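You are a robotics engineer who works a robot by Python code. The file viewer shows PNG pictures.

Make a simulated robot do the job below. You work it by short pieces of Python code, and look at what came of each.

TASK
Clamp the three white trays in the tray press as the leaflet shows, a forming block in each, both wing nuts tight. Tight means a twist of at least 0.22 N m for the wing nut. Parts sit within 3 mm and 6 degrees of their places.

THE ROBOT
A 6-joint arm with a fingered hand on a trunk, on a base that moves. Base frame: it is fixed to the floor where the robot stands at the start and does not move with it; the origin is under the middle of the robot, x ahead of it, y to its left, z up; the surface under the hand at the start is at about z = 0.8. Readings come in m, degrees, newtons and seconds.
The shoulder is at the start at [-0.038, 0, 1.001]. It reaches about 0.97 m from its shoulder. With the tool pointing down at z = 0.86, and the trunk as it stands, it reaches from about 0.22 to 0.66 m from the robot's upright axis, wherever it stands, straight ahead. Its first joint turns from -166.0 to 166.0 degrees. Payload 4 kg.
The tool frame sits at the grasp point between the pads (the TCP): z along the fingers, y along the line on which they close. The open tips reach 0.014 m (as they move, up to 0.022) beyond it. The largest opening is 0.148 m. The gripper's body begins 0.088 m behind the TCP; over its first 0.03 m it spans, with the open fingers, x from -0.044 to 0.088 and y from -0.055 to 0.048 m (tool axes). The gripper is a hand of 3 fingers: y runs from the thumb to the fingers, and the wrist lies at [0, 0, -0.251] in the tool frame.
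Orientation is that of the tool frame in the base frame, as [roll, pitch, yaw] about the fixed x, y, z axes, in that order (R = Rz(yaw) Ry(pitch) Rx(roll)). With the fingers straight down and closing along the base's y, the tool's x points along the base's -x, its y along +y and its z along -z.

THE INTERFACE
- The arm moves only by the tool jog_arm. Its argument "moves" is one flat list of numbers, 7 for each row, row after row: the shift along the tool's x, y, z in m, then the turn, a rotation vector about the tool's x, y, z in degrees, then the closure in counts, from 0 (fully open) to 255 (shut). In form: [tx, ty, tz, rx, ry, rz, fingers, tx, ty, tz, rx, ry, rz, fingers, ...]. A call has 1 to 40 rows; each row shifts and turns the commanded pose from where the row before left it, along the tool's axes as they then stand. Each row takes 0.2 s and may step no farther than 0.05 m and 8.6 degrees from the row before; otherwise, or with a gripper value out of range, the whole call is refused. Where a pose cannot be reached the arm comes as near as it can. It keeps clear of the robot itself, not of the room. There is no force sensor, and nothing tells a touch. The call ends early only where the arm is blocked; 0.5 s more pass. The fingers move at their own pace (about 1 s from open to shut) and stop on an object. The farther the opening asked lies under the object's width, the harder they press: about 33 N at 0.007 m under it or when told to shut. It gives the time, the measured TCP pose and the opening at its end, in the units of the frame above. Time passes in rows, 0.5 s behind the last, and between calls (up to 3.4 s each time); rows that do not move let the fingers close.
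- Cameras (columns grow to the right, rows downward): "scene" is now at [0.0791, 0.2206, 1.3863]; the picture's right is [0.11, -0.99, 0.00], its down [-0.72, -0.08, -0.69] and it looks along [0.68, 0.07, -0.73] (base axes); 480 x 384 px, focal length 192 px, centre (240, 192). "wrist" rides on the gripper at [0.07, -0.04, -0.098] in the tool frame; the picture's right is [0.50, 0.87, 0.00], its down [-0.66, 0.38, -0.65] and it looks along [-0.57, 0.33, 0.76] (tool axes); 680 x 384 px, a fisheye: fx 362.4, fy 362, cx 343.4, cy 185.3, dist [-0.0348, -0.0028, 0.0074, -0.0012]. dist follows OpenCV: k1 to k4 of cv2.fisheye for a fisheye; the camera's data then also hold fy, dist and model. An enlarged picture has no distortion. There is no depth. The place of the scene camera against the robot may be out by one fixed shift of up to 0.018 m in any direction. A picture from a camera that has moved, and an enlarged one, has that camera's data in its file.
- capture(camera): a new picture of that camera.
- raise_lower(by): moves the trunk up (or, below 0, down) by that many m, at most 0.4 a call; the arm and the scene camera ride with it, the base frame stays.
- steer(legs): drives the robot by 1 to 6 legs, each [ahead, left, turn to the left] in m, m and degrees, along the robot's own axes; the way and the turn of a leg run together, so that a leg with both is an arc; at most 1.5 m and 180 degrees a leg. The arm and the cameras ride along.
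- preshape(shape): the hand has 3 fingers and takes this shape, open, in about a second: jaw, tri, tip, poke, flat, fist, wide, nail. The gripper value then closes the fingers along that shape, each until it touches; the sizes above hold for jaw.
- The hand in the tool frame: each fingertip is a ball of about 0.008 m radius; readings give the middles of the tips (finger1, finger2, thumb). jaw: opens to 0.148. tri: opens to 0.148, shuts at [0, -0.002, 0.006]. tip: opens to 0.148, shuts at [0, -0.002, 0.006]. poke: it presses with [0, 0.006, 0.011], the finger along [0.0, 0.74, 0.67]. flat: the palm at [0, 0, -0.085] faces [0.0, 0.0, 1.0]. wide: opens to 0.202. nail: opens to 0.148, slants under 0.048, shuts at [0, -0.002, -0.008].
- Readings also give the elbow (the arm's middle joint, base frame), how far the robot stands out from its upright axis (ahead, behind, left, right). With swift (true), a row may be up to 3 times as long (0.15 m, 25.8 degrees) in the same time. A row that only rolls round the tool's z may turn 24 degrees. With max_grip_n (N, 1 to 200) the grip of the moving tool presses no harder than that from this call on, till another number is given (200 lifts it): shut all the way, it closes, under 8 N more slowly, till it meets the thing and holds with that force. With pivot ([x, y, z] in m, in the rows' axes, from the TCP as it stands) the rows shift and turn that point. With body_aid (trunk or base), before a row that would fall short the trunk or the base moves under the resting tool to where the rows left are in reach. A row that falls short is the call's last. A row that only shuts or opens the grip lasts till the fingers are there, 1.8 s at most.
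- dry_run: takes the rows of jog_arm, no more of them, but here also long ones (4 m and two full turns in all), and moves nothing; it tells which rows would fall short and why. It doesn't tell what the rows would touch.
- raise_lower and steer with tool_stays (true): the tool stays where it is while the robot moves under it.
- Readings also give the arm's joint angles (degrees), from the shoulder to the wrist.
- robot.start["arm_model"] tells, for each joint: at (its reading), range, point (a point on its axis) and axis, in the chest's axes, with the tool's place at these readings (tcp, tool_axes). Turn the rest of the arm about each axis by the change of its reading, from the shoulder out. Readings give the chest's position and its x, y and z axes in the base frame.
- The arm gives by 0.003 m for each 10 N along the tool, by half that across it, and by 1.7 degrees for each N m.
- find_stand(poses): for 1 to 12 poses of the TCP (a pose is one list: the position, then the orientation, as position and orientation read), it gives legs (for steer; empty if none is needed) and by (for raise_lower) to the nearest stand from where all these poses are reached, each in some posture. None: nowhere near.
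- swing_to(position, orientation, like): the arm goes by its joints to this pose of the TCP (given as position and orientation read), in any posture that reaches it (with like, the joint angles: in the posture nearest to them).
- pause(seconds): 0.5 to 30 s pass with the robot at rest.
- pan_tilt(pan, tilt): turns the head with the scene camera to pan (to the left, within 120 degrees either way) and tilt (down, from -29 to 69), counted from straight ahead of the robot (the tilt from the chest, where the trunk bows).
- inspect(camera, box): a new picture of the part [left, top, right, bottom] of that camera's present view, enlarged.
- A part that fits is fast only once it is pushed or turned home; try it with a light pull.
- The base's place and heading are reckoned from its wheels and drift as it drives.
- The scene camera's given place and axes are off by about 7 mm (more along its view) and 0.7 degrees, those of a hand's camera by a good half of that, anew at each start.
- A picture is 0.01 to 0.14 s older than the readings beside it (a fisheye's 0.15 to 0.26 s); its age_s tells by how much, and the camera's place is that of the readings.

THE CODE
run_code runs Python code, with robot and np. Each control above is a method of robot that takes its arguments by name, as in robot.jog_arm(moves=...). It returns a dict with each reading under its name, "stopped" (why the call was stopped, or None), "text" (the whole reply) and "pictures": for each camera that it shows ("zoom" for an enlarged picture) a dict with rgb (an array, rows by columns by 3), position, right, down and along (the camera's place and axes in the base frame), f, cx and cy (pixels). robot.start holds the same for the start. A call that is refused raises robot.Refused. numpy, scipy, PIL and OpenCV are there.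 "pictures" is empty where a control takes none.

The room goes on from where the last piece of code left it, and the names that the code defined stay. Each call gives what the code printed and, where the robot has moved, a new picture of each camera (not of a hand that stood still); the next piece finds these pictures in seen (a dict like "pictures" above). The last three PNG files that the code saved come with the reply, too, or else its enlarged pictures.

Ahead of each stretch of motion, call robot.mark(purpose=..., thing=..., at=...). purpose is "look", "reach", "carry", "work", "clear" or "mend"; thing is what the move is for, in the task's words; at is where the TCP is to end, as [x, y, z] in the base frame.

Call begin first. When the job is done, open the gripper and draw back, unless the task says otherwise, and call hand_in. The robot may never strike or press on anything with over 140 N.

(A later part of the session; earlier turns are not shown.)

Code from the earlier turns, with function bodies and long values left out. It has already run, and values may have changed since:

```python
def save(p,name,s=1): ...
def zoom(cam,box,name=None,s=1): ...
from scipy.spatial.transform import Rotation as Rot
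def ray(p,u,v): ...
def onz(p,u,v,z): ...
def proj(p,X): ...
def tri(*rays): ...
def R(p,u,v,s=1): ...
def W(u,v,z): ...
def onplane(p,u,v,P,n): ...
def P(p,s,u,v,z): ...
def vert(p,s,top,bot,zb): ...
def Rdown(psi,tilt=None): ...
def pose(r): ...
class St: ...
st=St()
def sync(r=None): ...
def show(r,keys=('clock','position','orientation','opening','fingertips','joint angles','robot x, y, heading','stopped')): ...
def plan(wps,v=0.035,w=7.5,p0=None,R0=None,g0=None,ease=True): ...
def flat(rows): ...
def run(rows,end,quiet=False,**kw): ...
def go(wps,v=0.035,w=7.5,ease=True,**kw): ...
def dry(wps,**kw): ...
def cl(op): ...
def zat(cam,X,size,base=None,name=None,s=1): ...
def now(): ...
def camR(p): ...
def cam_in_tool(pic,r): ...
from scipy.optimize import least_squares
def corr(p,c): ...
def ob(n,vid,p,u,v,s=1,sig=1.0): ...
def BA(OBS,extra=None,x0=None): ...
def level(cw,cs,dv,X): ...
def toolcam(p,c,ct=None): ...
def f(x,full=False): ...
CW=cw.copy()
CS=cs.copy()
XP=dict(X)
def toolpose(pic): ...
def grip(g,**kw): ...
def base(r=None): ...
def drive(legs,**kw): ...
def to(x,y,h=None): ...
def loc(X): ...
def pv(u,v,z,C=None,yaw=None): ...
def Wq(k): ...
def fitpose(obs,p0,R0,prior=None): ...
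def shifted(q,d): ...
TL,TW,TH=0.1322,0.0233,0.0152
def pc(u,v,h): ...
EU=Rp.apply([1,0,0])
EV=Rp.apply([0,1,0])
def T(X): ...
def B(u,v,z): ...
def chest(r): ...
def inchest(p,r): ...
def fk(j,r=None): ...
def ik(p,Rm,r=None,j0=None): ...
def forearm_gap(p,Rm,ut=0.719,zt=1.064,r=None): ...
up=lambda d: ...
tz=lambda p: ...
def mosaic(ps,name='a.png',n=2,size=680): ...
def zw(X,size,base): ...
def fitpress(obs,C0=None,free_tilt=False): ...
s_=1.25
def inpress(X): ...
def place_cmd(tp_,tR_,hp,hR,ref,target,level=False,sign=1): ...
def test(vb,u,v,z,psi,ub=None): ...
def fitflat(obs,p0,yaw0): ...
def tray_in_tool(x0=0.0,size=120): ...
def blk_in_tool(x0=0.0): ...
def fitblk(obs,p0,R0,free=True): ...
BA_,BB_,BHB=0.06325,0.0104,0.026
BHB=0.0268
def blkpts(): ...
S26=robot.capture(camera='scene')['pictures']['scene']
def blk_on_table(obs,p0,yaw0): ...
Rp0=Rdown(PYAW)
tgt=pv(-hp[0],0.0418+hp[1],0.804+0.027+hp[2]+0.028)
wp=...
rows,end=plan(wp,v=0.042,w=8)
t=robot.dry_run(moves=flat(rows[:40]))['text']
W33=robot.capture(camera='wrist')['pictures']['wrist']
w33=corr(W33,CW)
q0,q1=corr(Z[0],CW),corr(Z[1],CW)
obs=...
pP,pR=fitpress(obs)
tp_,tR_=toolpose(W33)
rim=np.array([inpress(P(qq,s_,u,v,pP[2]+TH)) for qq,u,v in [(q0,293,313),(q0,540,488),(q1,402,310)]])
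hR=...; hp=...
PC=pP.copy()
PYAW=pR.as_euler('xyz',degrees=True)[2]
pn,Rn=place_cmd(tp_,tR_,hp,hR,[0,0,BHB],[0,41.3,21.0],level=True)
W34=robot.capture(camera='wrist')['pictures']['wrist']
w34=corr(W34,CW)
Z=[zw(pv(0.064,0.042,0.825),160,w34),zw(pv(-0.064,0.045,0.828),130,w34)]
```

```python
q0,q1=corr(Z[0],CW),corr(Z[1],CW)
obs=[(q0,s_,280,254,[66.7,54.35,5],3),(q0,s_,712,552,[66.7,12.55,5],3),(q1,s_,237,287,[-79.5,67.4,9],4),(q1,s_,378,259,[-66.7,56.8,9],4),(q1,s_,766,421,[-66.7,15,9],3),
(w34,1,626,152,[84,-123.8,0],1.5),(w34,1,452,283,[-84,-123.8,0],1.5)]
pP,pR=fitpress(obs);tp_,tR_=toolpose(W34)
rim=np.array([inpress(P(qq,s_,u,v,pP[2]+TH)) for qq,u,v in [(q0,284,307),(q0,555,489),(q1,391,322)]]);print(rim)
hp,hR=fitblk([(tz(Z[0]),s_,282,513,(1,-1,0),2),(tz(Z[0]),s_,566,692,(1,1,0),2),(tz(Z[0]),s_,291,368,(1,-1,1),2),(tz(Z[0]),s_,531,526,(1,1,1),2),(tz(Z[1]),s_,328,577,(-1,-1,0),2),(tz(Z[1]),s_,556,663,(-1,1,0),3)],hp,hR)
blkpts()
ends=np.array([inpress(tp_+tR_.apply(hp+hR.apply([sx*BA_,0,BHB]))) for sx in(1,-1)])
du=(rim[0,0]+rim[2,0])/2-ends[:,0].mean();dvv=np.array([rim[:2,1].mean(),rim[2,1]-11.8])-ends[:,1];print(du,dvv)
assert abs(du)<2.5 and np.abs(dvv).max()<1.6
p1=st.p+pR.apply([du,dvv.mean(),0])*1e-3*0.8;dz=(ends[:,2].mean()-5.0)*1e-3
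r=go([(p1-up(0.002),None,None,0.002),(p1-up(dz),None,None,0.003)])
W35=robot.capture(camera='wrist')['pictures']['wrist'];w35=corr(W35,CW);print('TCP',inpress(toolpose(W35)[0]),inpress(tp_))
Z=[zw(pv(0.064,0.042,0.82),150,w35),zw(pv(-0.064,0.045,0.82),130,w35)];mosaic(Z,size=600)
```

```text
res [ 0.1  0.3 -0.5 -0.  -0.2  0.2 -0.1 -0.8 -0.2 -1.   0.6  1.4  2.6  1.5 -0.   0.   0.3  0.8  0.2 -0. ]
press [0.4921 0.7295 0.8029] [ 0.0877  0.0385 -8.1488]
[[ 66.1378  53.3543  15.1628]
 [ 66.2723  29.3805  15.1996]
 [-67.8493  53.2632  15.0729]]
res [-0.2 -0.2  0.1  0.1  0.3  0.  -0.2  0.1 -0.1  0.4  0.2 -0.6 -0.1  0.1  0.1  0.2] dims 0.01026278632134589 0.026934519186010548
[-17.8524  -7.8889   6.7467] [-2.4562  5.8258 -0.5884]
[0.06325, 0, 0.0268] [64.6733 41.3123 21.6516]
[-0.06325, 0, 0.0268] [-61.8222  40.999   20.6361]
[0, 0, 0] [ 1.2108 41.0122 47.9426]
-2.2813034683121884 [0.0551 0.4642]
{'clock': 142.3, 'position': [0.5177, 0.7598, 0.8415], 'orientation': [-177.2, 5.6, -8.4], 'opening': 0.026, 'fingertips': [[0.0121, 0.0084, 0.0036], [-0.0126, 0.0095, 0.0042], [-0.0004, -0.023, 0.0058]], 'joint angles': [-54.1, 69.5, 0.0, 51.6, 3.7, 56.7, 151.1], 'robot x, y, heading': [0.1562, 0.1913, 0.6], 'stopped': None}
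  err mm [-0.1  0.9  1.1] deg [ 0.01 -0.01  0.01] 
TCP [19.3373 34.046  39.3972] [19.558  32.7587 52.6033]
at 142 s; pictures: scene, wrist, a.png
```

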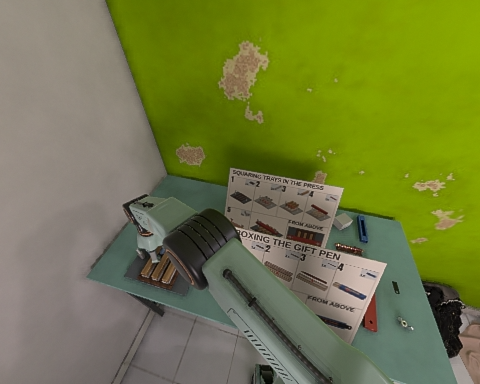

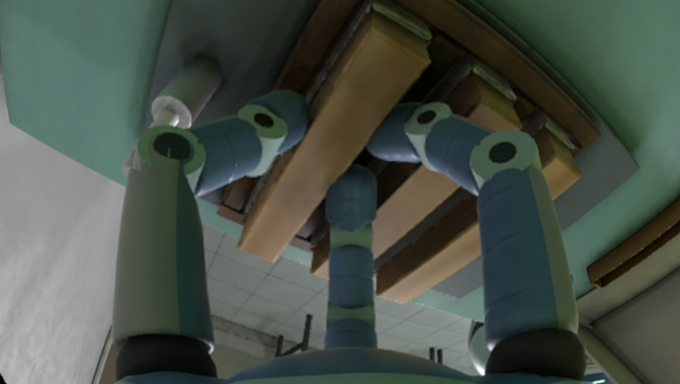

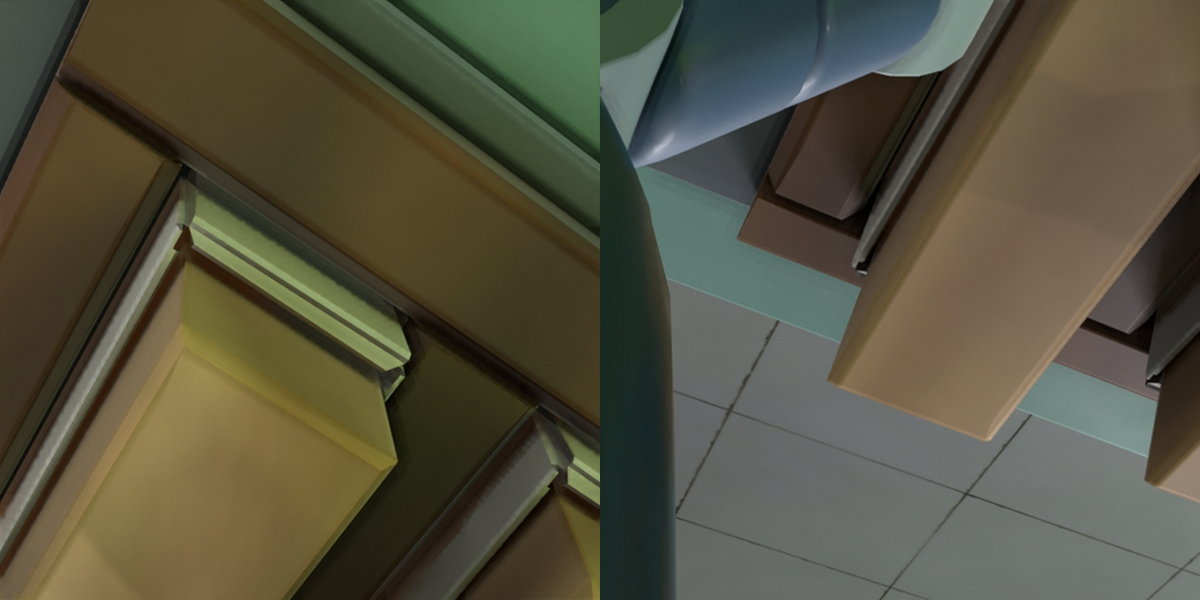

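```python
robot.mark(purpose='clear',thing='forming block',at=list(st.p+up(0.06)))
r=grip(cl(0.039))
r=go([(st.p+up(0.015),None,None,0.008),(st.p+up(0.055),Rp0,None,0.025)])
BAR=(XP['barhN']+XP['barhF'])/2-0.011*EV;d=XP['barhF']-XP['barhN'];BARyaw=np.degrees(np.arctan2(d[1],d[0]));print(T(BAR),BARyaw)
Rg=Rdown(BARyaw);G=BAR+Rg.apply([0,0.0088,0])+up(0.004)
robot.mark(purpose='reach',thing='red bar',at=list(G))
st.g=cl(0.068)
wp=[(B(0.41,0.80,1.0),None,None),(B(0.46,0.66,1.12),None,None),(B(0.52,0.40,1.135),None,None),(B(0.52,0.12,1.13),Rg,None),(B(0.50,0.025,1.09),None,None),(G+up(0.17)+0.008*EU-0.004*EV,None,None),(G+up(0.075),None,None,0.028)]
rows,end=plan(wp,v=0.044);t=robot.dry_run(moves=flat(rows))['text'];assert t.startswith('every'),t
r=run(rows,end)
W36=robot.capture(camera='wrist')['pictures']['wrist'];w36=corr(W36,CW)
Z=[zw(BAR+Rg.apply([0.1,0,0.0]),330,w36),zw(BAR+Rg.apply([-0.1,0,0.0]),114,w36)];mosaic(Z,size=850)
zp36=zat('scene',PC+up(0.02),84,corr(S26,CS),'b.png',2)
```

```text
{'clock': 143.6, 'position': [0.5163, 0.7583, 0.8407], 'orientation': [-177.2, 5.6, -8.4], 'opening': 0.0409, 'fingertips': [[0.0291, 0.0169, 0.0059], [-0.0222, 0.0131, 0.0063], [0.0005, -0.0285, 0.0058]], 'joint angles': [-54.1, 69.6, 0.0, 51.8, 3.7, 56.6, 151.1], 'robot x, y, heading': [0.1562, 0.1912, 0.5], 'stopped': None}
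  err mm [-1.5 -0.6  0.3] deg [ 0.01 -0.01  0.01] 
{'clock': 145.1, 'position': [0.5177, 0.7586, 0.896], 'orientation': [179.9, 0.2, -8.2], 'opening': 0.039, 'fingertips': [[0.0245, 0.0139, 0.0064], [-0.0222, 0.0131, 0.0063], [0.0005, -0.0285, 0.0058]], 'joint angles': [-56.6, 64.0, 0.0, 53.8, -3.7, 60.3, 157.0], 'robot x, y, heading': [0.1562, 0.1913, 0.5], 'stopped': None}
  err mm [-0.1 -0.3  0.6] deg [-0.07  0.21 -0.1 ] 
[0.4829 0.0385 0.8132] -15.62575379197087
{'clock': 151.4, 'position': [0.4811, -0.0404, 0.8911], 'orientation': [179.9, 0.1, -15.5], 'opening': 0.0671, 'fingertips': [[0.0358, 0.0216, 0.006], [-0.035, 0.0214, 0.0062], [0.0008, -0.0421, 0.0055]], 'joint angles': [35.4, 32.0, 0.0, 124.6, 6.0, 20.5, 65.2], 'robot x, y, heading': [0.1562, 0.1913, 0.5], 'stopped': None}
  err mm [ 0.2  0.5 -1.1] deg [-0.07  0.12  0.13]
at 151 s; pictures: scene, wrist, a.png, b.png
```

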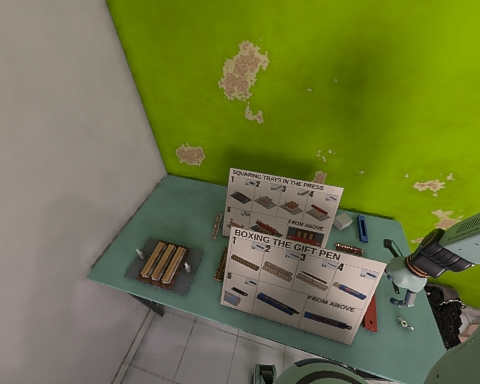

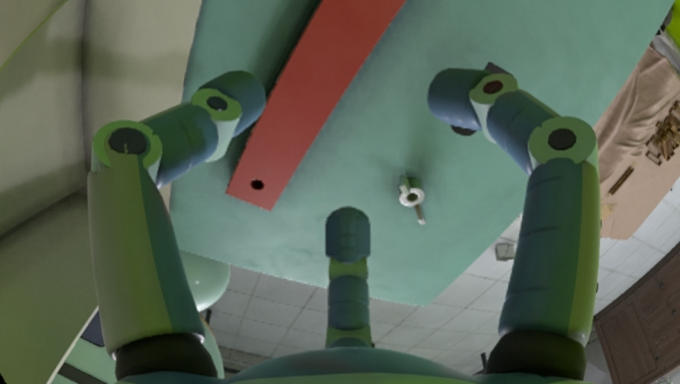

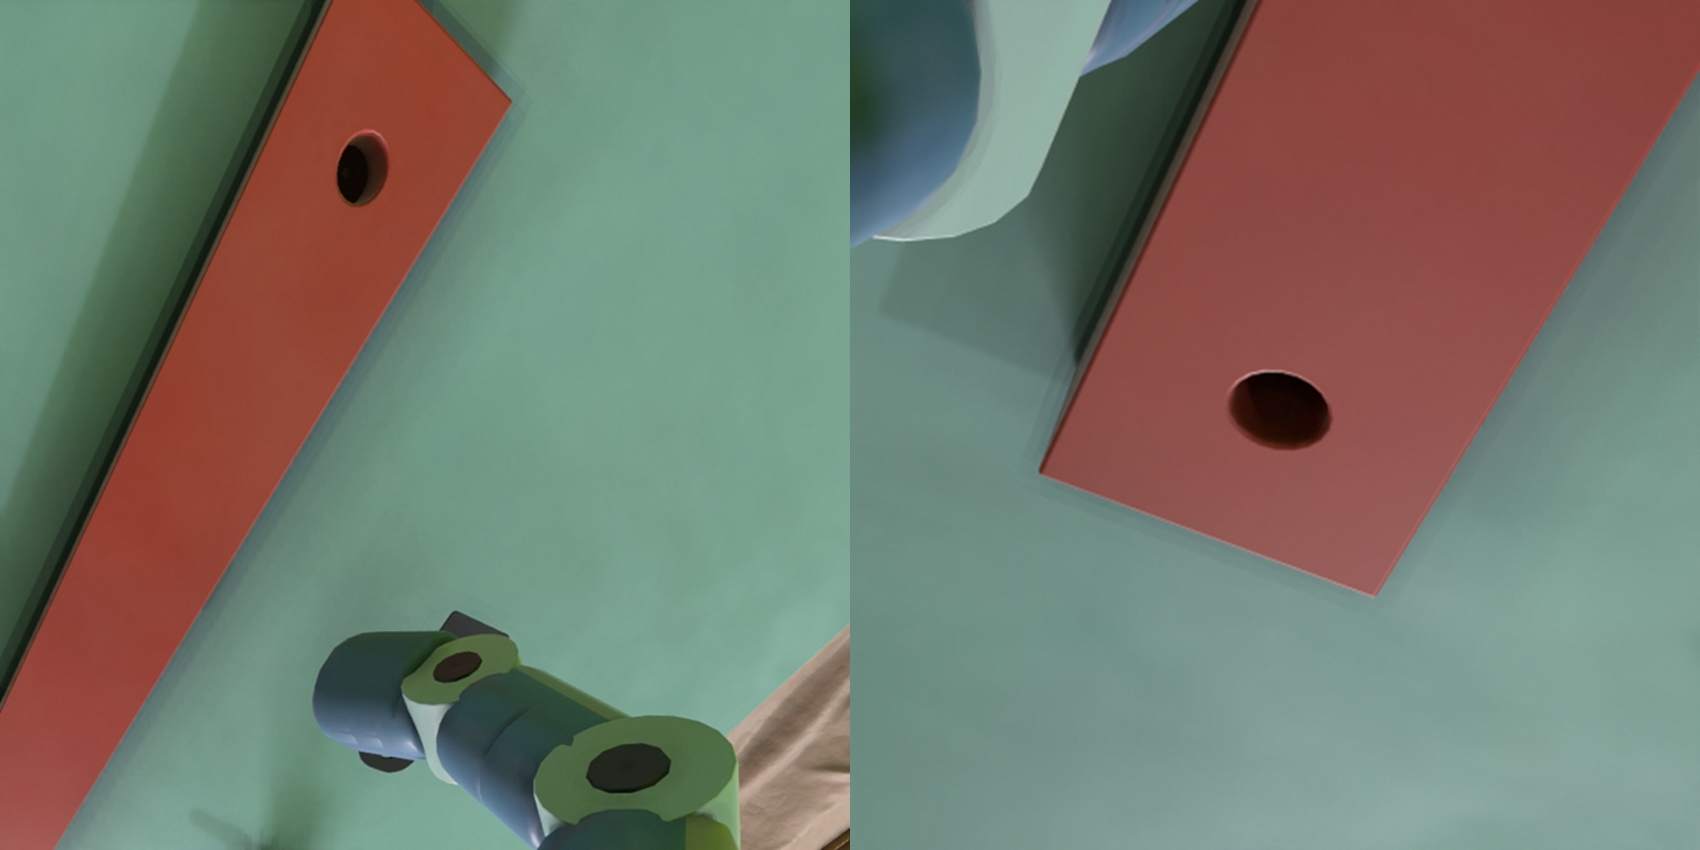

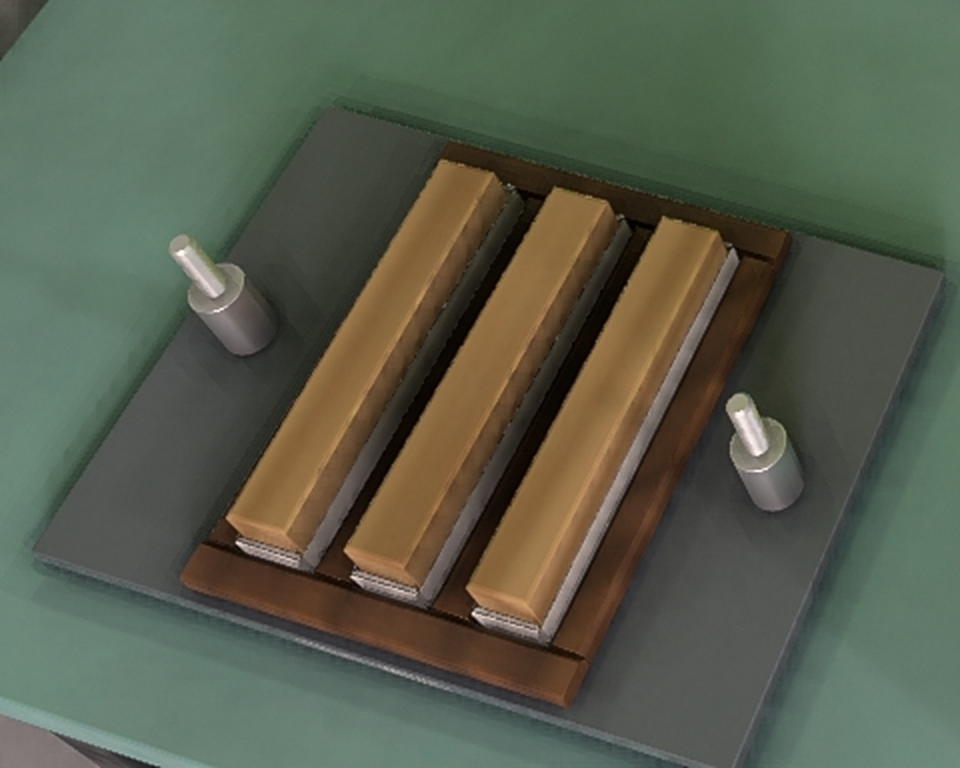

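```python
q0,q1=corr(Z[0],CW),corr(Z[1],CW)
def fitbar(obs,p0,R0,prior):
    """obs with model (sx or hole, sy); free half length and half width"""
    def f(x):
        Rr=Rot.from_rotvec(x[3:6])*R0;r=[]
        for q,s,u,v,m,sg in obs:
            M=[m[0]*0.1,0,0] if m[1]==0 else [m[0]*(RL+x[6]),m[1]*(RW+x[7]),m[2]*RH if len(m)>2 else 0]
            r.append((proj(q,p0+x[:3]+Rr.apply(M))[0]-[u/s,v/s])/sg)
        r.append(x[6:]/prior[1]);r.append(x[3:5]/prior[0]);return np.concatenate(r)
    s=least_squares(f,np.zeros(8),x_scale=1e-3);print('res',np.round(s.fun,1),'dims',RL+s.x[6],RW+s.x[7])
    return p0+s.x[:3],Rot.from_rotvec(s.x[3:6])*R0
RL,RW,RH=0.119,0.0176,0.0157
p_,R_=fitbar([(q0,s_,362,168,(1,0),1),(q0,s_,513,101,(1,1),1),(q1,s_,430,409,(-1,0),1.5),(q1,s_,189,472,(-1,-1),1.5),(q1,s_,526,597,(-1,1),1.5)],BAR,Rg,(0.002,0.002))
y_=R_.as_euler('xyz',degrees=True)[2];tp_,tR_=toolpose(W36);print(T(p_),y_,T(tp_))
tab=[P(q0,s_,455,611,p_[2]+0.03),P(q0,s_,508,636,p_[2]+0.03),P(q0,s_,385,772,p_[2]+0.03)];print(T(np.array(tab)))
Rg=Rdown(y_);G=p_+Rg.apply([0,0.0085,0])+up(0.0045)
print('tab in the tool frame at the grasp',Rg.inv().apply(np.array(tab)-G)*1e3)
print('hole dia',np.linalg.norm(P(q1,s_,378,402,p_[2])-P(q1,s_,482,416,p_[2])))
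V36={'nut1':zw(B(0.411,-0.054,0.81),114,w36)};save(V36['nut1'],'a.png')
```

```text
res [ 0.4 -0.2 -0.4  0.1  0.2 -0.4 -0.2  0.4  0.   0.1  0.4  0.1 -0.1 -0.2] dims 0.11977421516323151 0.017890648249508753
[0.4811 0.0416 0.8091] -15.255991109864086 [0.4795 0.0299 0.892 ]
[[ 0.5249 -0.0245  0.8391]
 [ 0.5249 -0.0396  0.8391]
 [ 0.4832 -0.0354  0.8391]]
tab in the tool frame at the grasp [[ 51.3045  51.8417 -25.5   ]
 [ 53.1667  66.8206 -25.5   ]
 [ 11.2357  67.6778 -25.5   ]]
hole dia 0.00996840415371381
at 151 s; pictures: a.png
```

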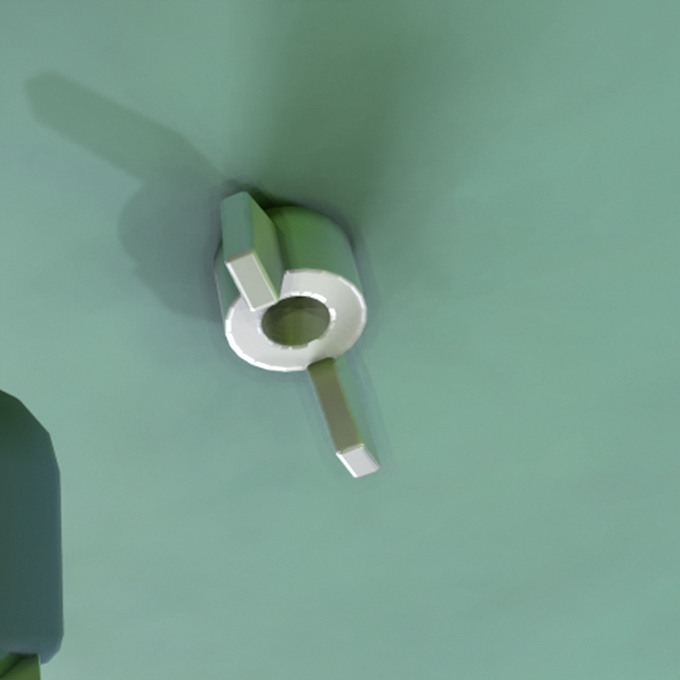

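```python
RL,RW,RH=0.12,0.018,0.016
dp=G+up(0.001)-tp_;print(dp)
r=go([(st.p+dp+up(0.04),Rg*tR_.inv()*st.R,None,0.022),(st.p+dp+up(0.008),None,None,0.016),(st.p+dp,None,None,0.006)])
r=grip(255,max_grip_n=7);r=robot.pause(seconds=0.5);show(r);st.last=r
def bar_pics():
    Wn=robot.capture(camera='wrist')['pictures']['wrist'];wt=toolcam(Wn,CW)
    Zs=[zoom('wrist',[330,0,680,2]),zw([-0.1,-0.008,0.006],114,wt)];mosaic(Zs,size=850);return Wn,Zs
W37,Z=bar_pics()
```

```text
[ 0.0011  0.0031 -0.0774]
{'clock': 153.2, 'position': [0.481, -0.0385, 0.8167], 'orientation': [-180.0, -0.3, -15.5], 'opening': 0.0671, 'fingertips': [[0.0358, 0.0216, 0.006], [-0.035, 0.0214, 0.0062], [0.0008, -0.0421, 0.0055]], 'joint angles': [34.8, 43.5, 0.0, 122.5, 12.5, 10.8, 59.0], 'robot x, y, heading': [0.1562, 0.1912, 0.5], 'stopped': None}
  err mm [-1.1 -0.7  1.9] deg [-0.16 -0.1  -0.16] 
{'clock': 154.1, 'position': [0.481, -0.0384, 0.8167], 'orientation': [-179.9, -0.3, -15.5], 'opening': 0.0512, 'fingertips': [[0.0291, 0.0173, 0.0063], [-0.0292, 0.0171, 0.0059], [-0.0006, -0.0343, 0.0064]], 'joint angles': [34.8, 43.5, 0.0, 122.5, 12.7, 10.8, 58.8], 'robot x, y, heading': [0.1562, 0.1913, 0.5], 'stopped': None}
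  err mm [-1.1 -0.6  1.9] deg [-0.07 -0.13 -0.16] 
{'clock': 154.6, 'position': [0.482, -0.0397, 0.8156], 'orientation': [-180.0, -0.4, -15.5], 'opening': 0.0477, 'fingertips': [[0.0249, 0.0157, 0.0066], [-0.0253, 0.0153, 0.0062], [-0.0002, -0.035, 0.0057]], 'joint angles': [34.9, 43.5, 0.0, 122.6, 12.7, 10.6, 58.8], 'robot x, y, heading': [0.1562, 0.1912, 0.5], 'stopped': None}
at 155 s; pictures: scene, wrist, a.png
```

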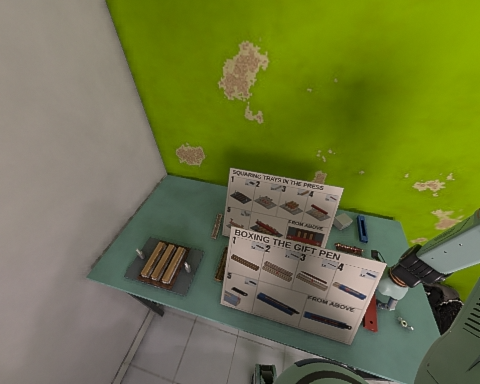

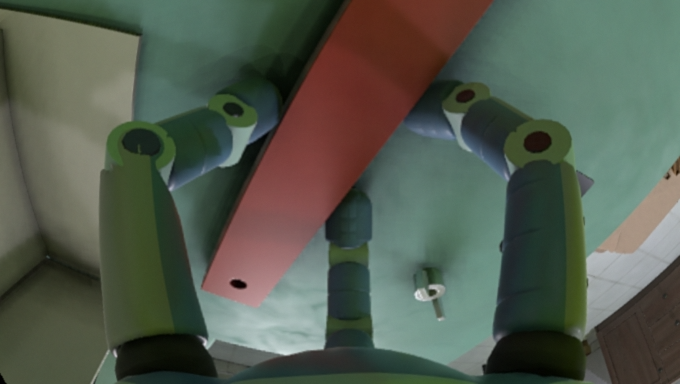

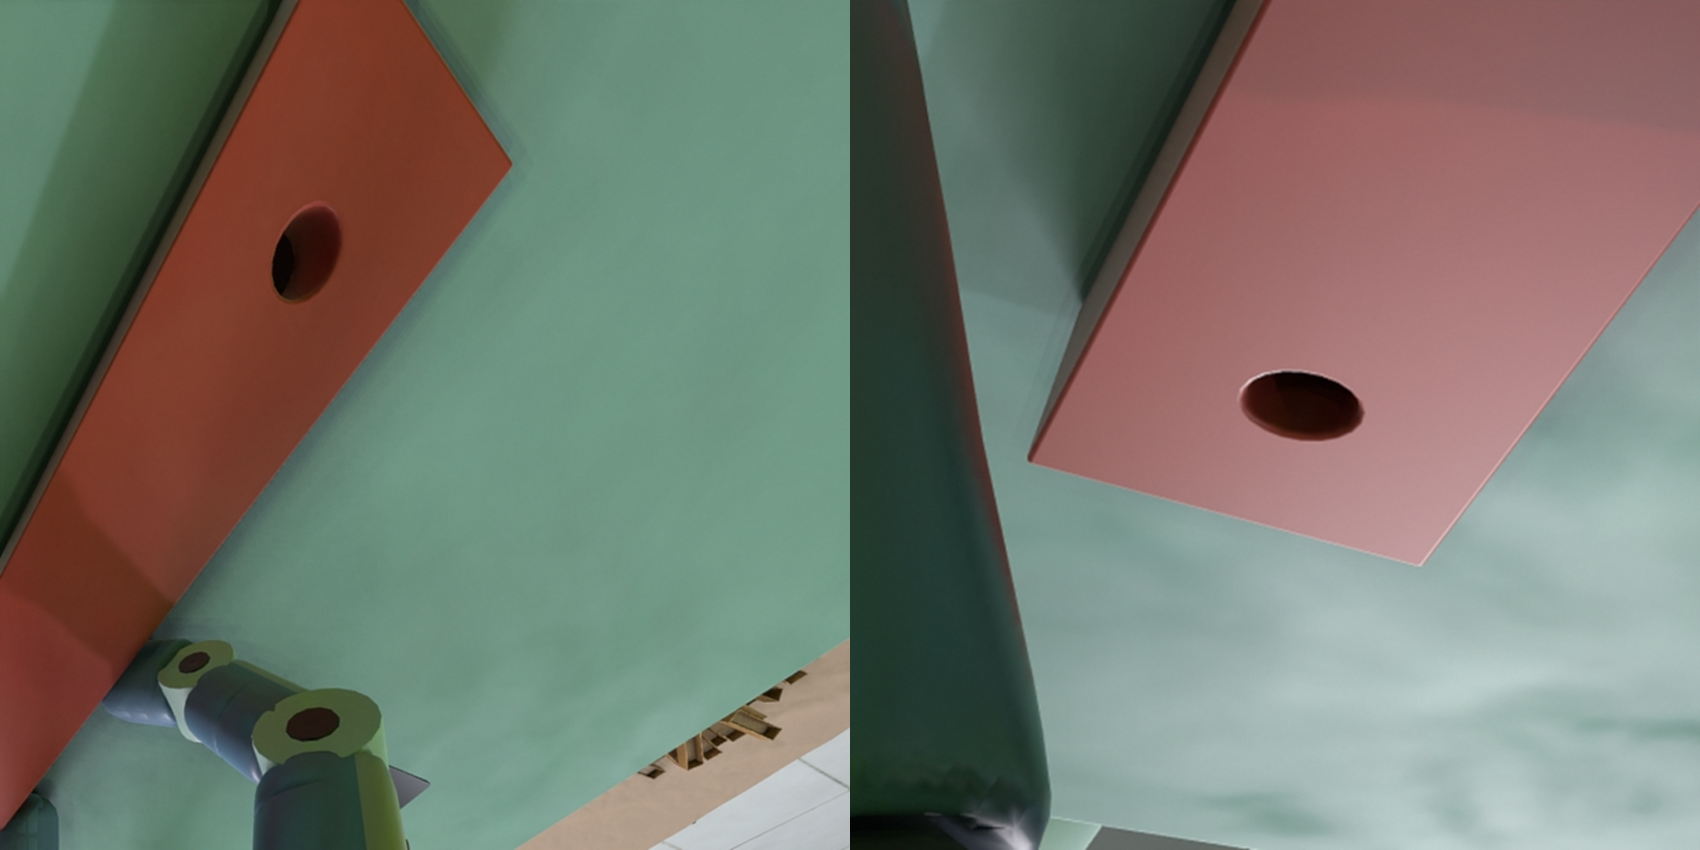

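```python
hp,hR=fitbar([(tz(Z[0]),s_,307,253,(1,0),1),(tz(Z[0]),s_,513,163,(1,1),1),(tz(Z[1]),s_,451,405,(-1,0),1.5),(tz(Z[1]),s_,177,461,(-1,-1),1.5),(tz(Z[1]),s_,570,567,(-1,1),1.5)],np.array([0,-0.009,0.005]),Rot.identity(),(0.01,0.0003));print(hp*1e3,hR.as_euler('xyz',degrees=True))
robot.mark(purpose='carry',thing='red bar',at=list(pv(0.009,0,0.857)))
r=go([(st.p+up(0.02),None,None,0.008),(st.p+up(0.05),None,None,0.02)],max_grip_n=10)
W38,Z=bar_pics()
```

```text
res [-0.4  0.1  0.3  0.   0.1 -0.4 -0.2  0.3  0.1  0.  -0.9 -0.8 -0.1 -0.7] dims 0.11973740134603014 0.01776030655553196
[-1.3696 -9.0268  5.0608] [-0.0841 -0.4028 -0.1595]
{'clock': 156.3, 'position': [0.4827, -0.0389, 0.8631], 'orientation': [-179.9, -0.3, -15.7], 'opening': 0.0202, 'fingertips': [[0.0106, 0.0054, 0.0055], [-0.015, 0.009, 0.0057], [0.0003, -0.0218, 0.006]], 'joint angles': [35.0, 36.0, 0.0, 124.2, 8.4, 16.5, 63.1], 'robot x, y, heading': [0.1562, 0.1912, 0.5], 'stopped': None}
  err mm [ 0.6 -1.1 -1.7] deg [-0.07 -0.13 -0.36]
at 157 s; pictures: scene, wrist, a.png
```

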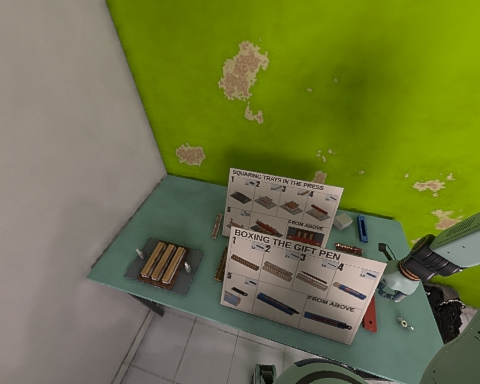

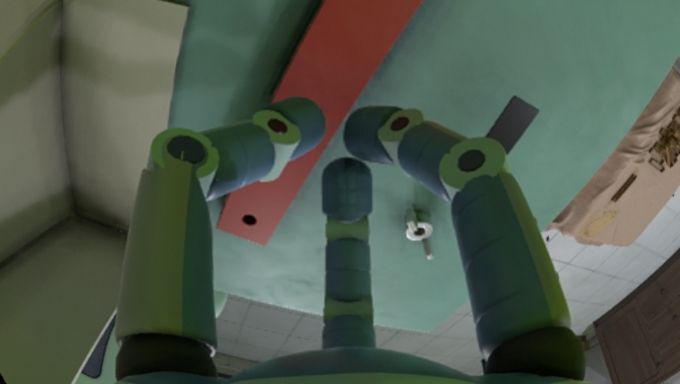

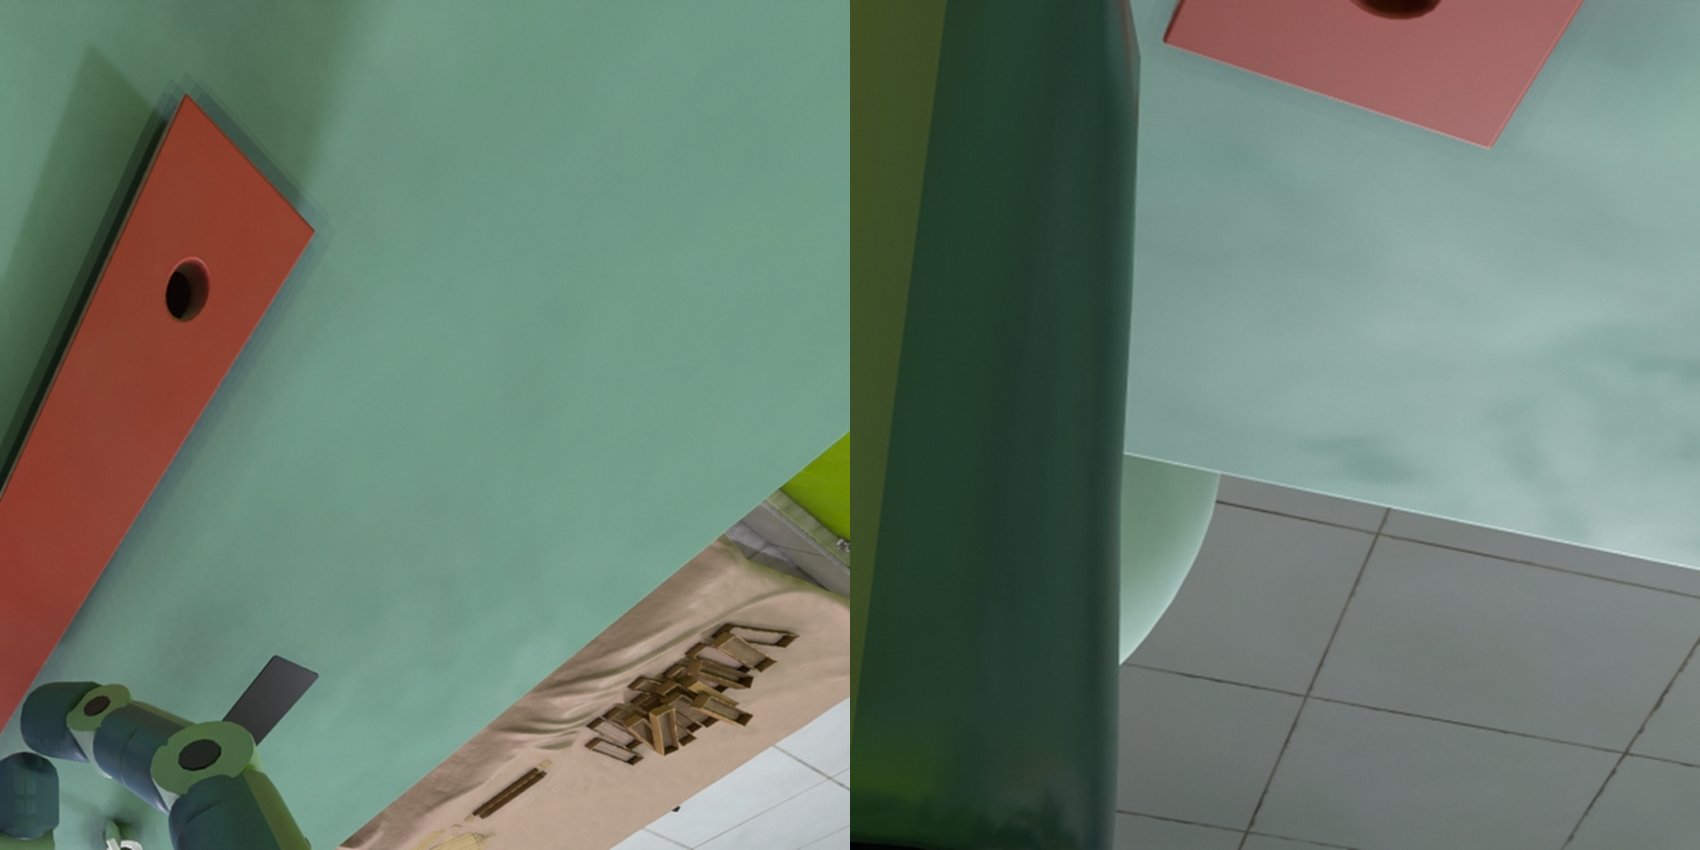

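```python
w38=corr(W38,CW);z1_=zw(p_+Rg.apply([-0.1,0,0]),114,w38);save(z1_,'a.png')
r=robot.pause(seconds=0.5);show(r);st.last=r
```

```text
{'clock': 157.2, 'position': [0.4828, -0.0388, 0.8631], 'orientation': [-179.9, -0.3, -15.6], 'opening': 0.0001, 'fingertips': [[0.0054, 0.0033, 0.008], [-0.0077, 0.0045, 0.007], [0.0006, -0.0093, 0.0065]], 'joint angles': [35.0, 36.1, 0.0, 124.2, 8.4, 16.5, 63.1], 'robot x, y, heading': [0.1562, 0.1912, 0.5], 'stopped': None}
at 157 s; pictures: scene, wrist, a.png
```

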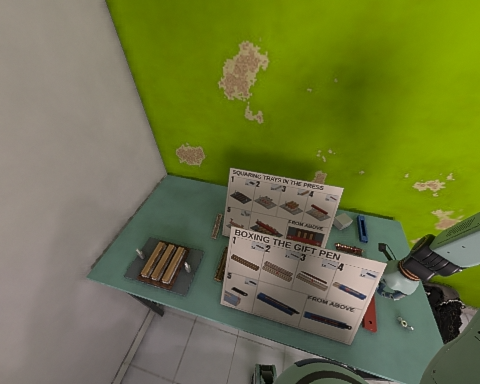

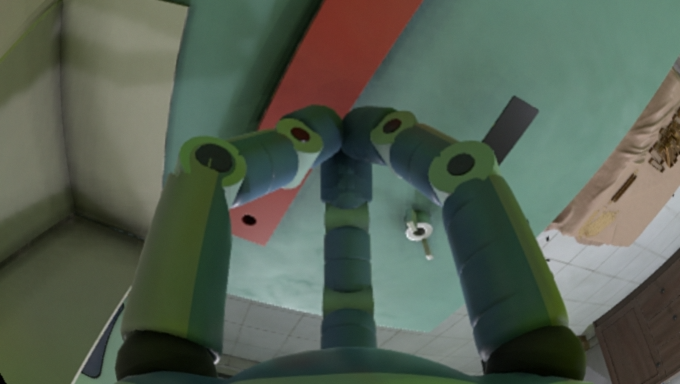

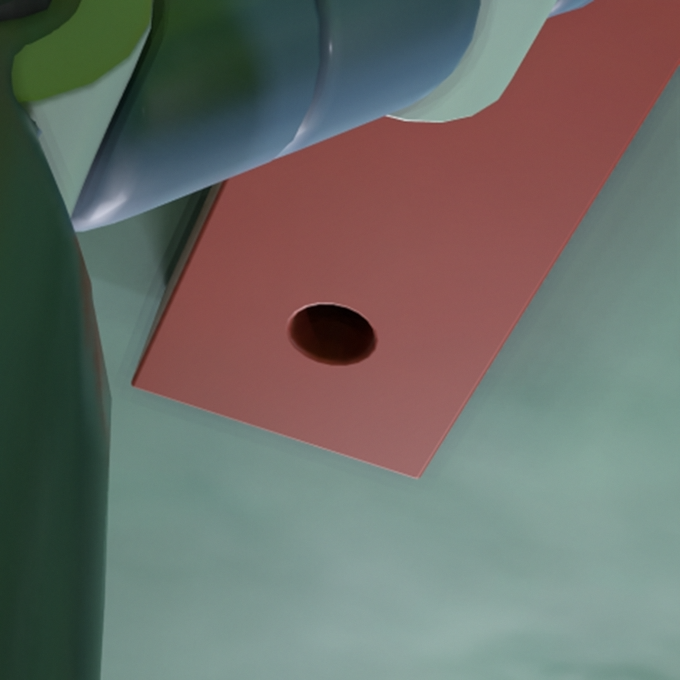

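```python
q0,q1=corr(Z[0],CW),corr(z1_,CW)
p2,R2=fitbar([(q0,s_,187,289,(1,0),1),(q0,s_,315,231,(1,1),1),(q0,s_,186,94,(1,-1),1),(q1,1,332,334,(-1,0),1.5),(q1,1,131,384,(-1,-1),1.5),(q1,1,418,479,(-1,1),1.5)],p_,Rg,(0.002,0.0003))
y2=R2.as_euler('xyz',degrees=True)[2];tp_,tR_=toolpose(W38);print(T(p2),y2,'before',T(p_),y_,'TCP',T(tp_))
# tab corner as a fixed reference in both views
print(T(P(q0,s_,275,655,p2[2]+0.03))-T(p2),T(tab[0])-T(p_))
```

```text
res [ 0.3  0.5 -0.3  0.2  0.  -0.5  0.2 -0.8 -0.3  0.8  0.2 -0.2 -1.  -0.7 -0.2  0. ] dims 0.11969023625227244 0.017804601432197385
[0.4799 0.0464 0.8098] -14.593871585511794 before [0.4811 0.0416 0.8091] -15.255991109864086 TCP [0.4812 0.0341 0.8637]
[ 0.0446 -0.0689  0.03  ] [ 0.0437 -0.066   0.03  ]
at 157 s; pictures: none, as the robot has not moved
```

```python
Rg=Rdown(y2);G=p2+Rg.apply([0,0.009,0])+up(0.0038);dp=G-tp_;print(dp)
robot.mark(purpose='mend',thing='red bar',at=list(G))
st.g=cl(0.066)
r=go([(st.p+dp+up(0.04),Rg*tR_.inv()*st.R,None,0.004),(st.p+dp+up(0.008),None,None,0.014),(st.p+dp,None,None,0.006)],max_grip_n=200)
r=grip(255)
r=robot.pause(seconds=0.8);show(r);st.last=r
W39,Z=bar_pics()
```

```text
[-0.0017  0.0036 -0.0502]
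{'clock': 159.6, 'position': [0.479, -0.0344, 0.8158], 'orientation': [-179.9, 0.2, -14.5], 'opening': 0.0662, 'fingertips': [[0.0351, 0.0214, 0.0066], [-0.0352, 0.02, 0.0059], [-0.0002, -0.0411, 0.0064]], 'joint angles': [34.4, 43.4, 0.0, 122.7, 11.6, 11.1, 59.3], 'robot x, y, heading': [0.1562, 0.1913, 0.5], 'stopped': None}
  err mm [-1.3 -0.2  1.1] deg [-0.04  0.07 -0.14] 
{'clock': 160.9, 'position': [0.4807, -0.0363, 0.816], 'orientation': [-180.0, -0.1, -14.6], 'opening': 0.0509, 'fingertips': [[0.0284, 0.0154, 0.0061], [-0.0277, 0.0162, 0.0064], [0.0, -0.0346, 0.0064]], 'joint angles': [34.4, 43.4, 0.0, 122.7, 12.1, 10.9, 58.8], 'robot x, y, heading': [0.1562, 0.1912, 0.5], 'stopped': None}
  err mm [ 0.4 -2.1  1.3] deg [-0.22 -0.2  -0.24] 
{'clock': 161.9, 'position': [0.4818, -0.0358, 0.8156], 'orientation': [179.9, -0.2, -14.6], 'opening': 0.048, 'fingertips': [[0.0229, 0.0145, 0.007], [-0.0277, 0.0162, 0.0064], [-0.0007, -0.035, 0.0063]], 'joint angles': [34.5, 43.3, 0.0, 122.7, 12.1, 10.9, 58.8], 'robot x, y, heading': [0.1562, 0.1912, 0.5], 'stopped': None}
at 162 s; pictures: scene, wrist, a.png
```

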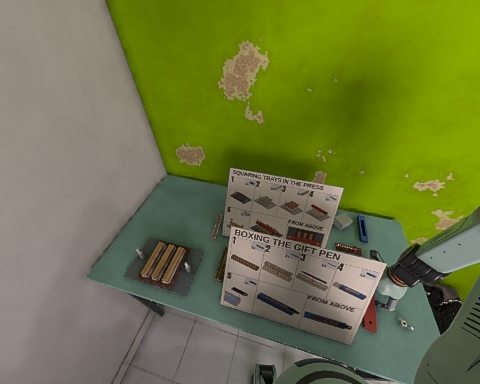

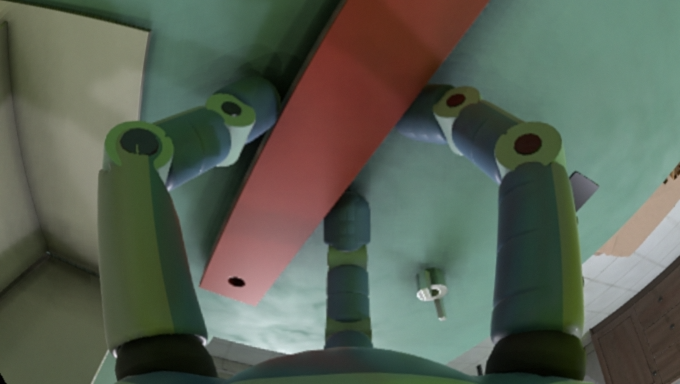

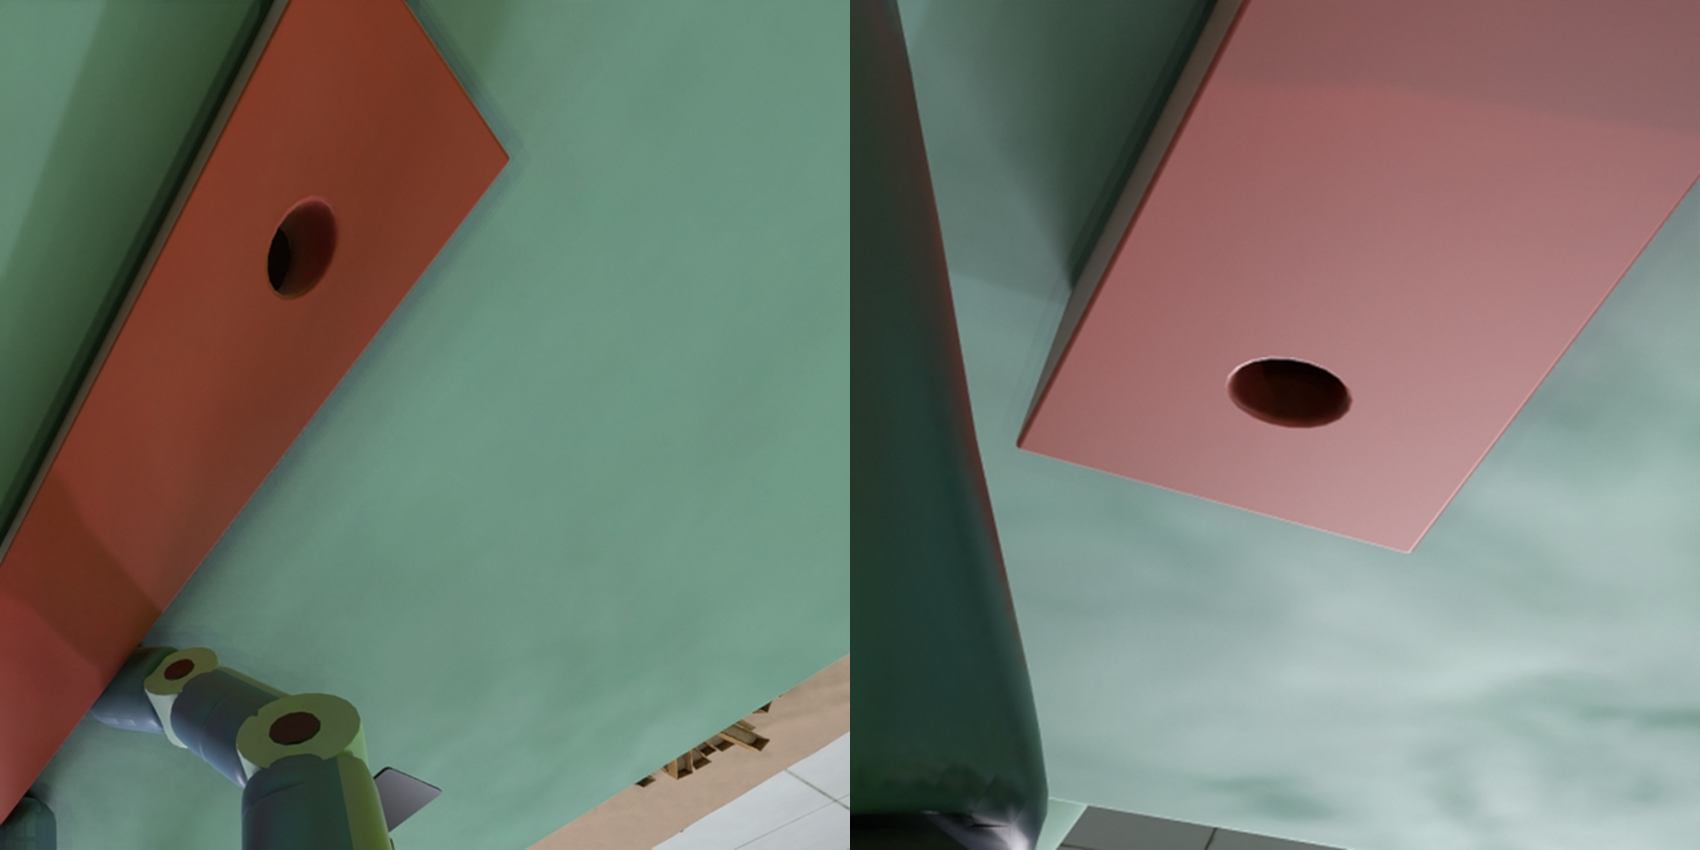

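```python
def barfit(Z,pts):
    hp,hR=fitbar([(tz(Z[0]),s_,*pts[0],(1,0),1),(tz(Z[0]),s_,*pts[1],(1,1),1),(tz(Z[1]),s_,pts[2][0]-850,pts[2][1],(-1,0),1.5),(tz(Z[1]),s_,pts[3][0]-850,pts[3][1],(-1,-1),1.5),(tz(Z[1]),s_,pts[4][0]-850,pts[4][1],(-1,1),1.5)],np.array([0,-0.009,0.005]),Rot.identity(),(0.05,0.0002));print(hp*1e3,hR.as_euler('xyz',degrees=True));return hp,hR
RL,RW=0.1197,0.0178
hp,hR=barfit(Z,[(302,248),(510,158),(1289,392),(1016,446),(1410,553)])
r=go([(st.p+up(0.007),None,None,0.002)])
W40,Z=bar_pics()
```

```text
res [-0.1  0.1  0.1 -0.   0.1 -0.4 -0.   0.2 -0.   0.1 -0.4 -0.  -0.1 -0. ] dims 0.11961472027519422 0.017793491268391068
[ -1.4963 -10.197    5.337 ] [-0.1567 -0.0301 -0.1344]
{'clock': 163.4, 'position': [0.4791, -0.0342, 0.8202], 'orientation': [-179.8, 0.3, -14.5], 'opening': 0.0388, 'fingertips': [[0.0006, 0.0117, 0.0007], [-0.0102, 0.0104, 0.0005], [0.0003, -0.0343, 0.0058]], 'joint angles': [34.4, 42.6, 0.0, 123.1, 11.4, 11.6, 59.5], 'robot x, y, heading': [0.1562, 0.1912, 0.5], 'stopped': None}
  err mm [-1.2 -0.  -1.5] deg [ 0.08  0.14 -0.14]
at 163 s; pictures: scene, wrist, a.png
```

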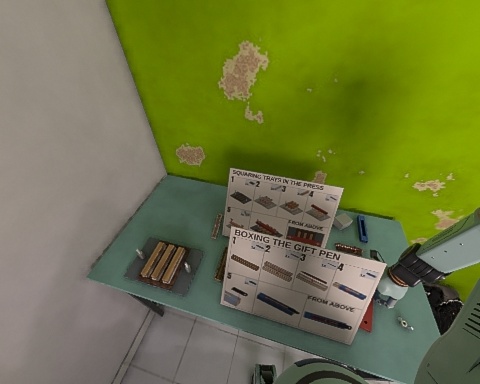

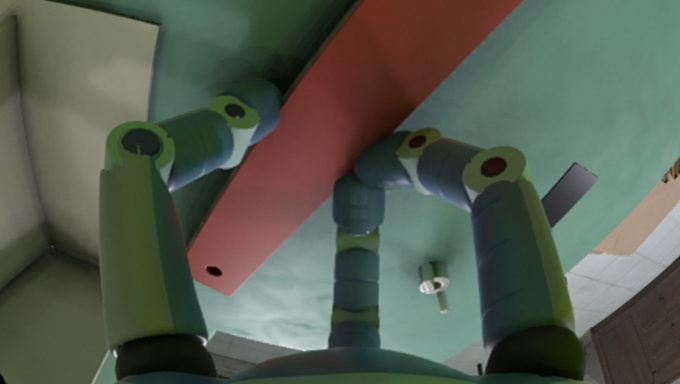

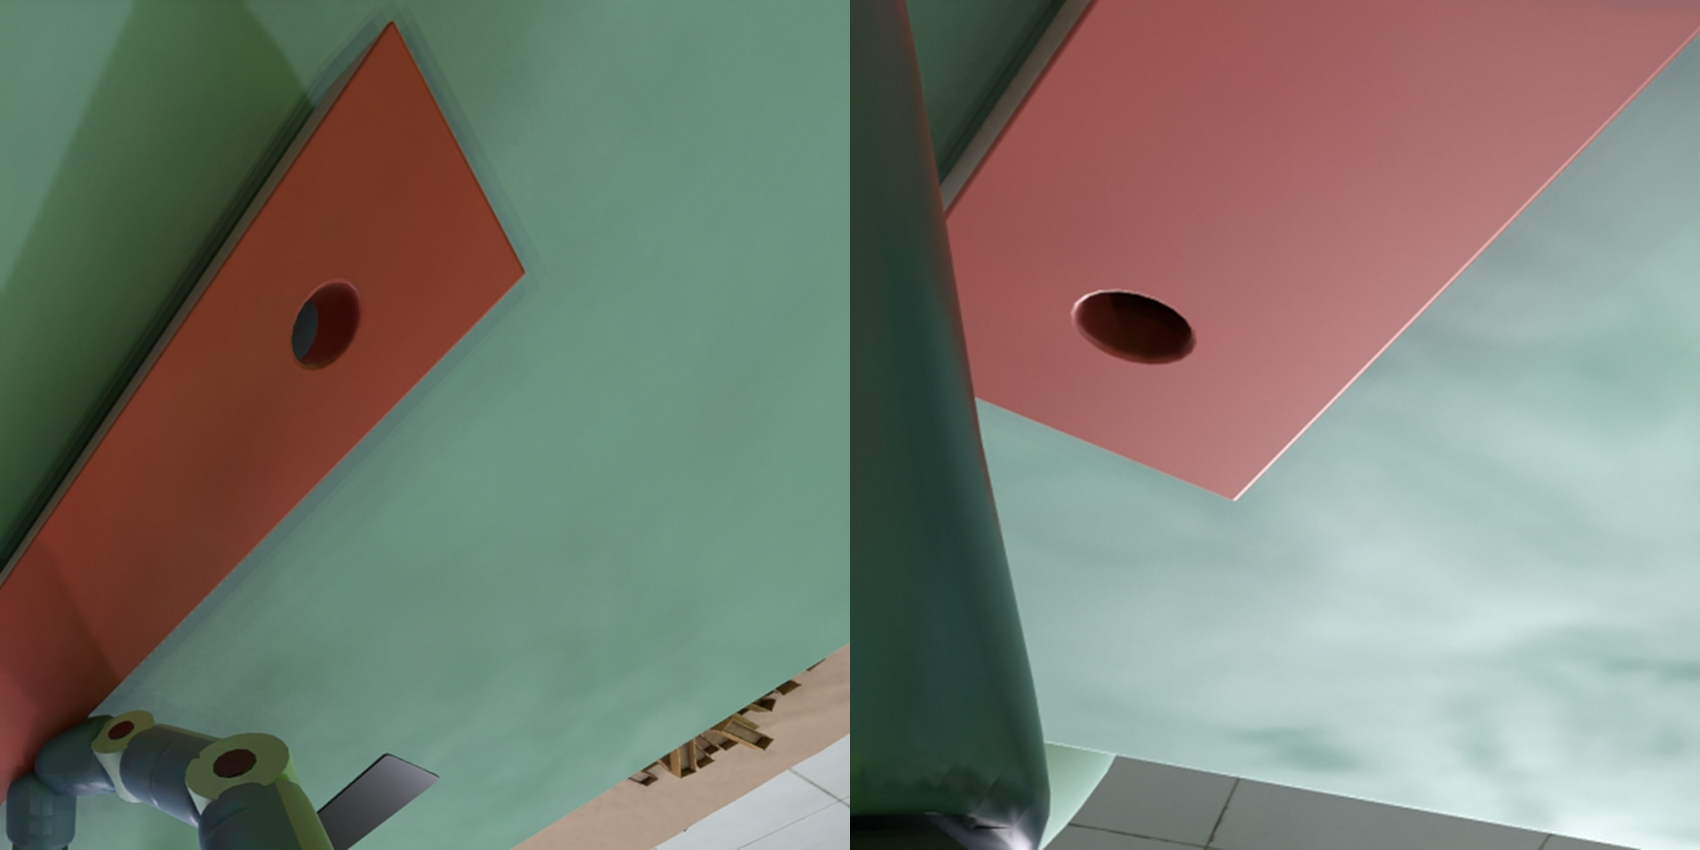

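```python
hp,hR=fitbar([(tz(Z[0]),s_,326,325,(1,0),1),(tz(Z[0]),s_,526,272,(1,1),1),(tz(Z[0]),s_,392,21,(1,-1),1),(tz(Z[1]),s_,284,327,(-1,0),1.5),(tz(Z[1]),s_,385,500,(-1,1),1.5)],np.array([0,-0.009,0.005]),Rot.identity(),(0.2,0.0002));print(hp*1e3,hR.as_euler('xyz',degrees=True))
for m in [[.12,.018,0],[.12,-.018,0],[-.12,.018,0],[-.12,-.018,0],[0,.018,0],[0,-.018,0]]: print(m,(hp+hR.apply(m))*1e3)
print(T(toolpose(W39)[0]),T(toolpose(W40)[0]))
zoom('wrist',[230,60,450,260],'a.png',1.3);
```

```text
res [-0.2  0.1 -0.2  0.3  0.2 -0.3  0.3 -0.4 -0.2  0.5 -0.5 -0.5 -0.3  0.1] dims 0.11960803491772388 0.017703433507326016
[ -5.1961 -12.2581   5.931 ] [-3.7177  1.7712  6.2766]
[0.12, 0.018, 0] [112.028   18.7054   1.0555]
[0.12, -0.018, 0] [116.0272 -16.9956   3.3886]
[-0.12, 0.018, 0] [-126.4194   -7.5207    8.4734]
[-0.12, -0.018, 0] [-122.4202  -43.2217   10.8065]
[0, 0.018, 0] [-7.1957  5.5924  4.7645]
[0, -0.018, 0] [ -3.1965 -30.1087   7.0976]
[0.4791 0.0354 0.8143] [0.4777 0.0368 0.8196]
at 163 s; pictures: a.png
```

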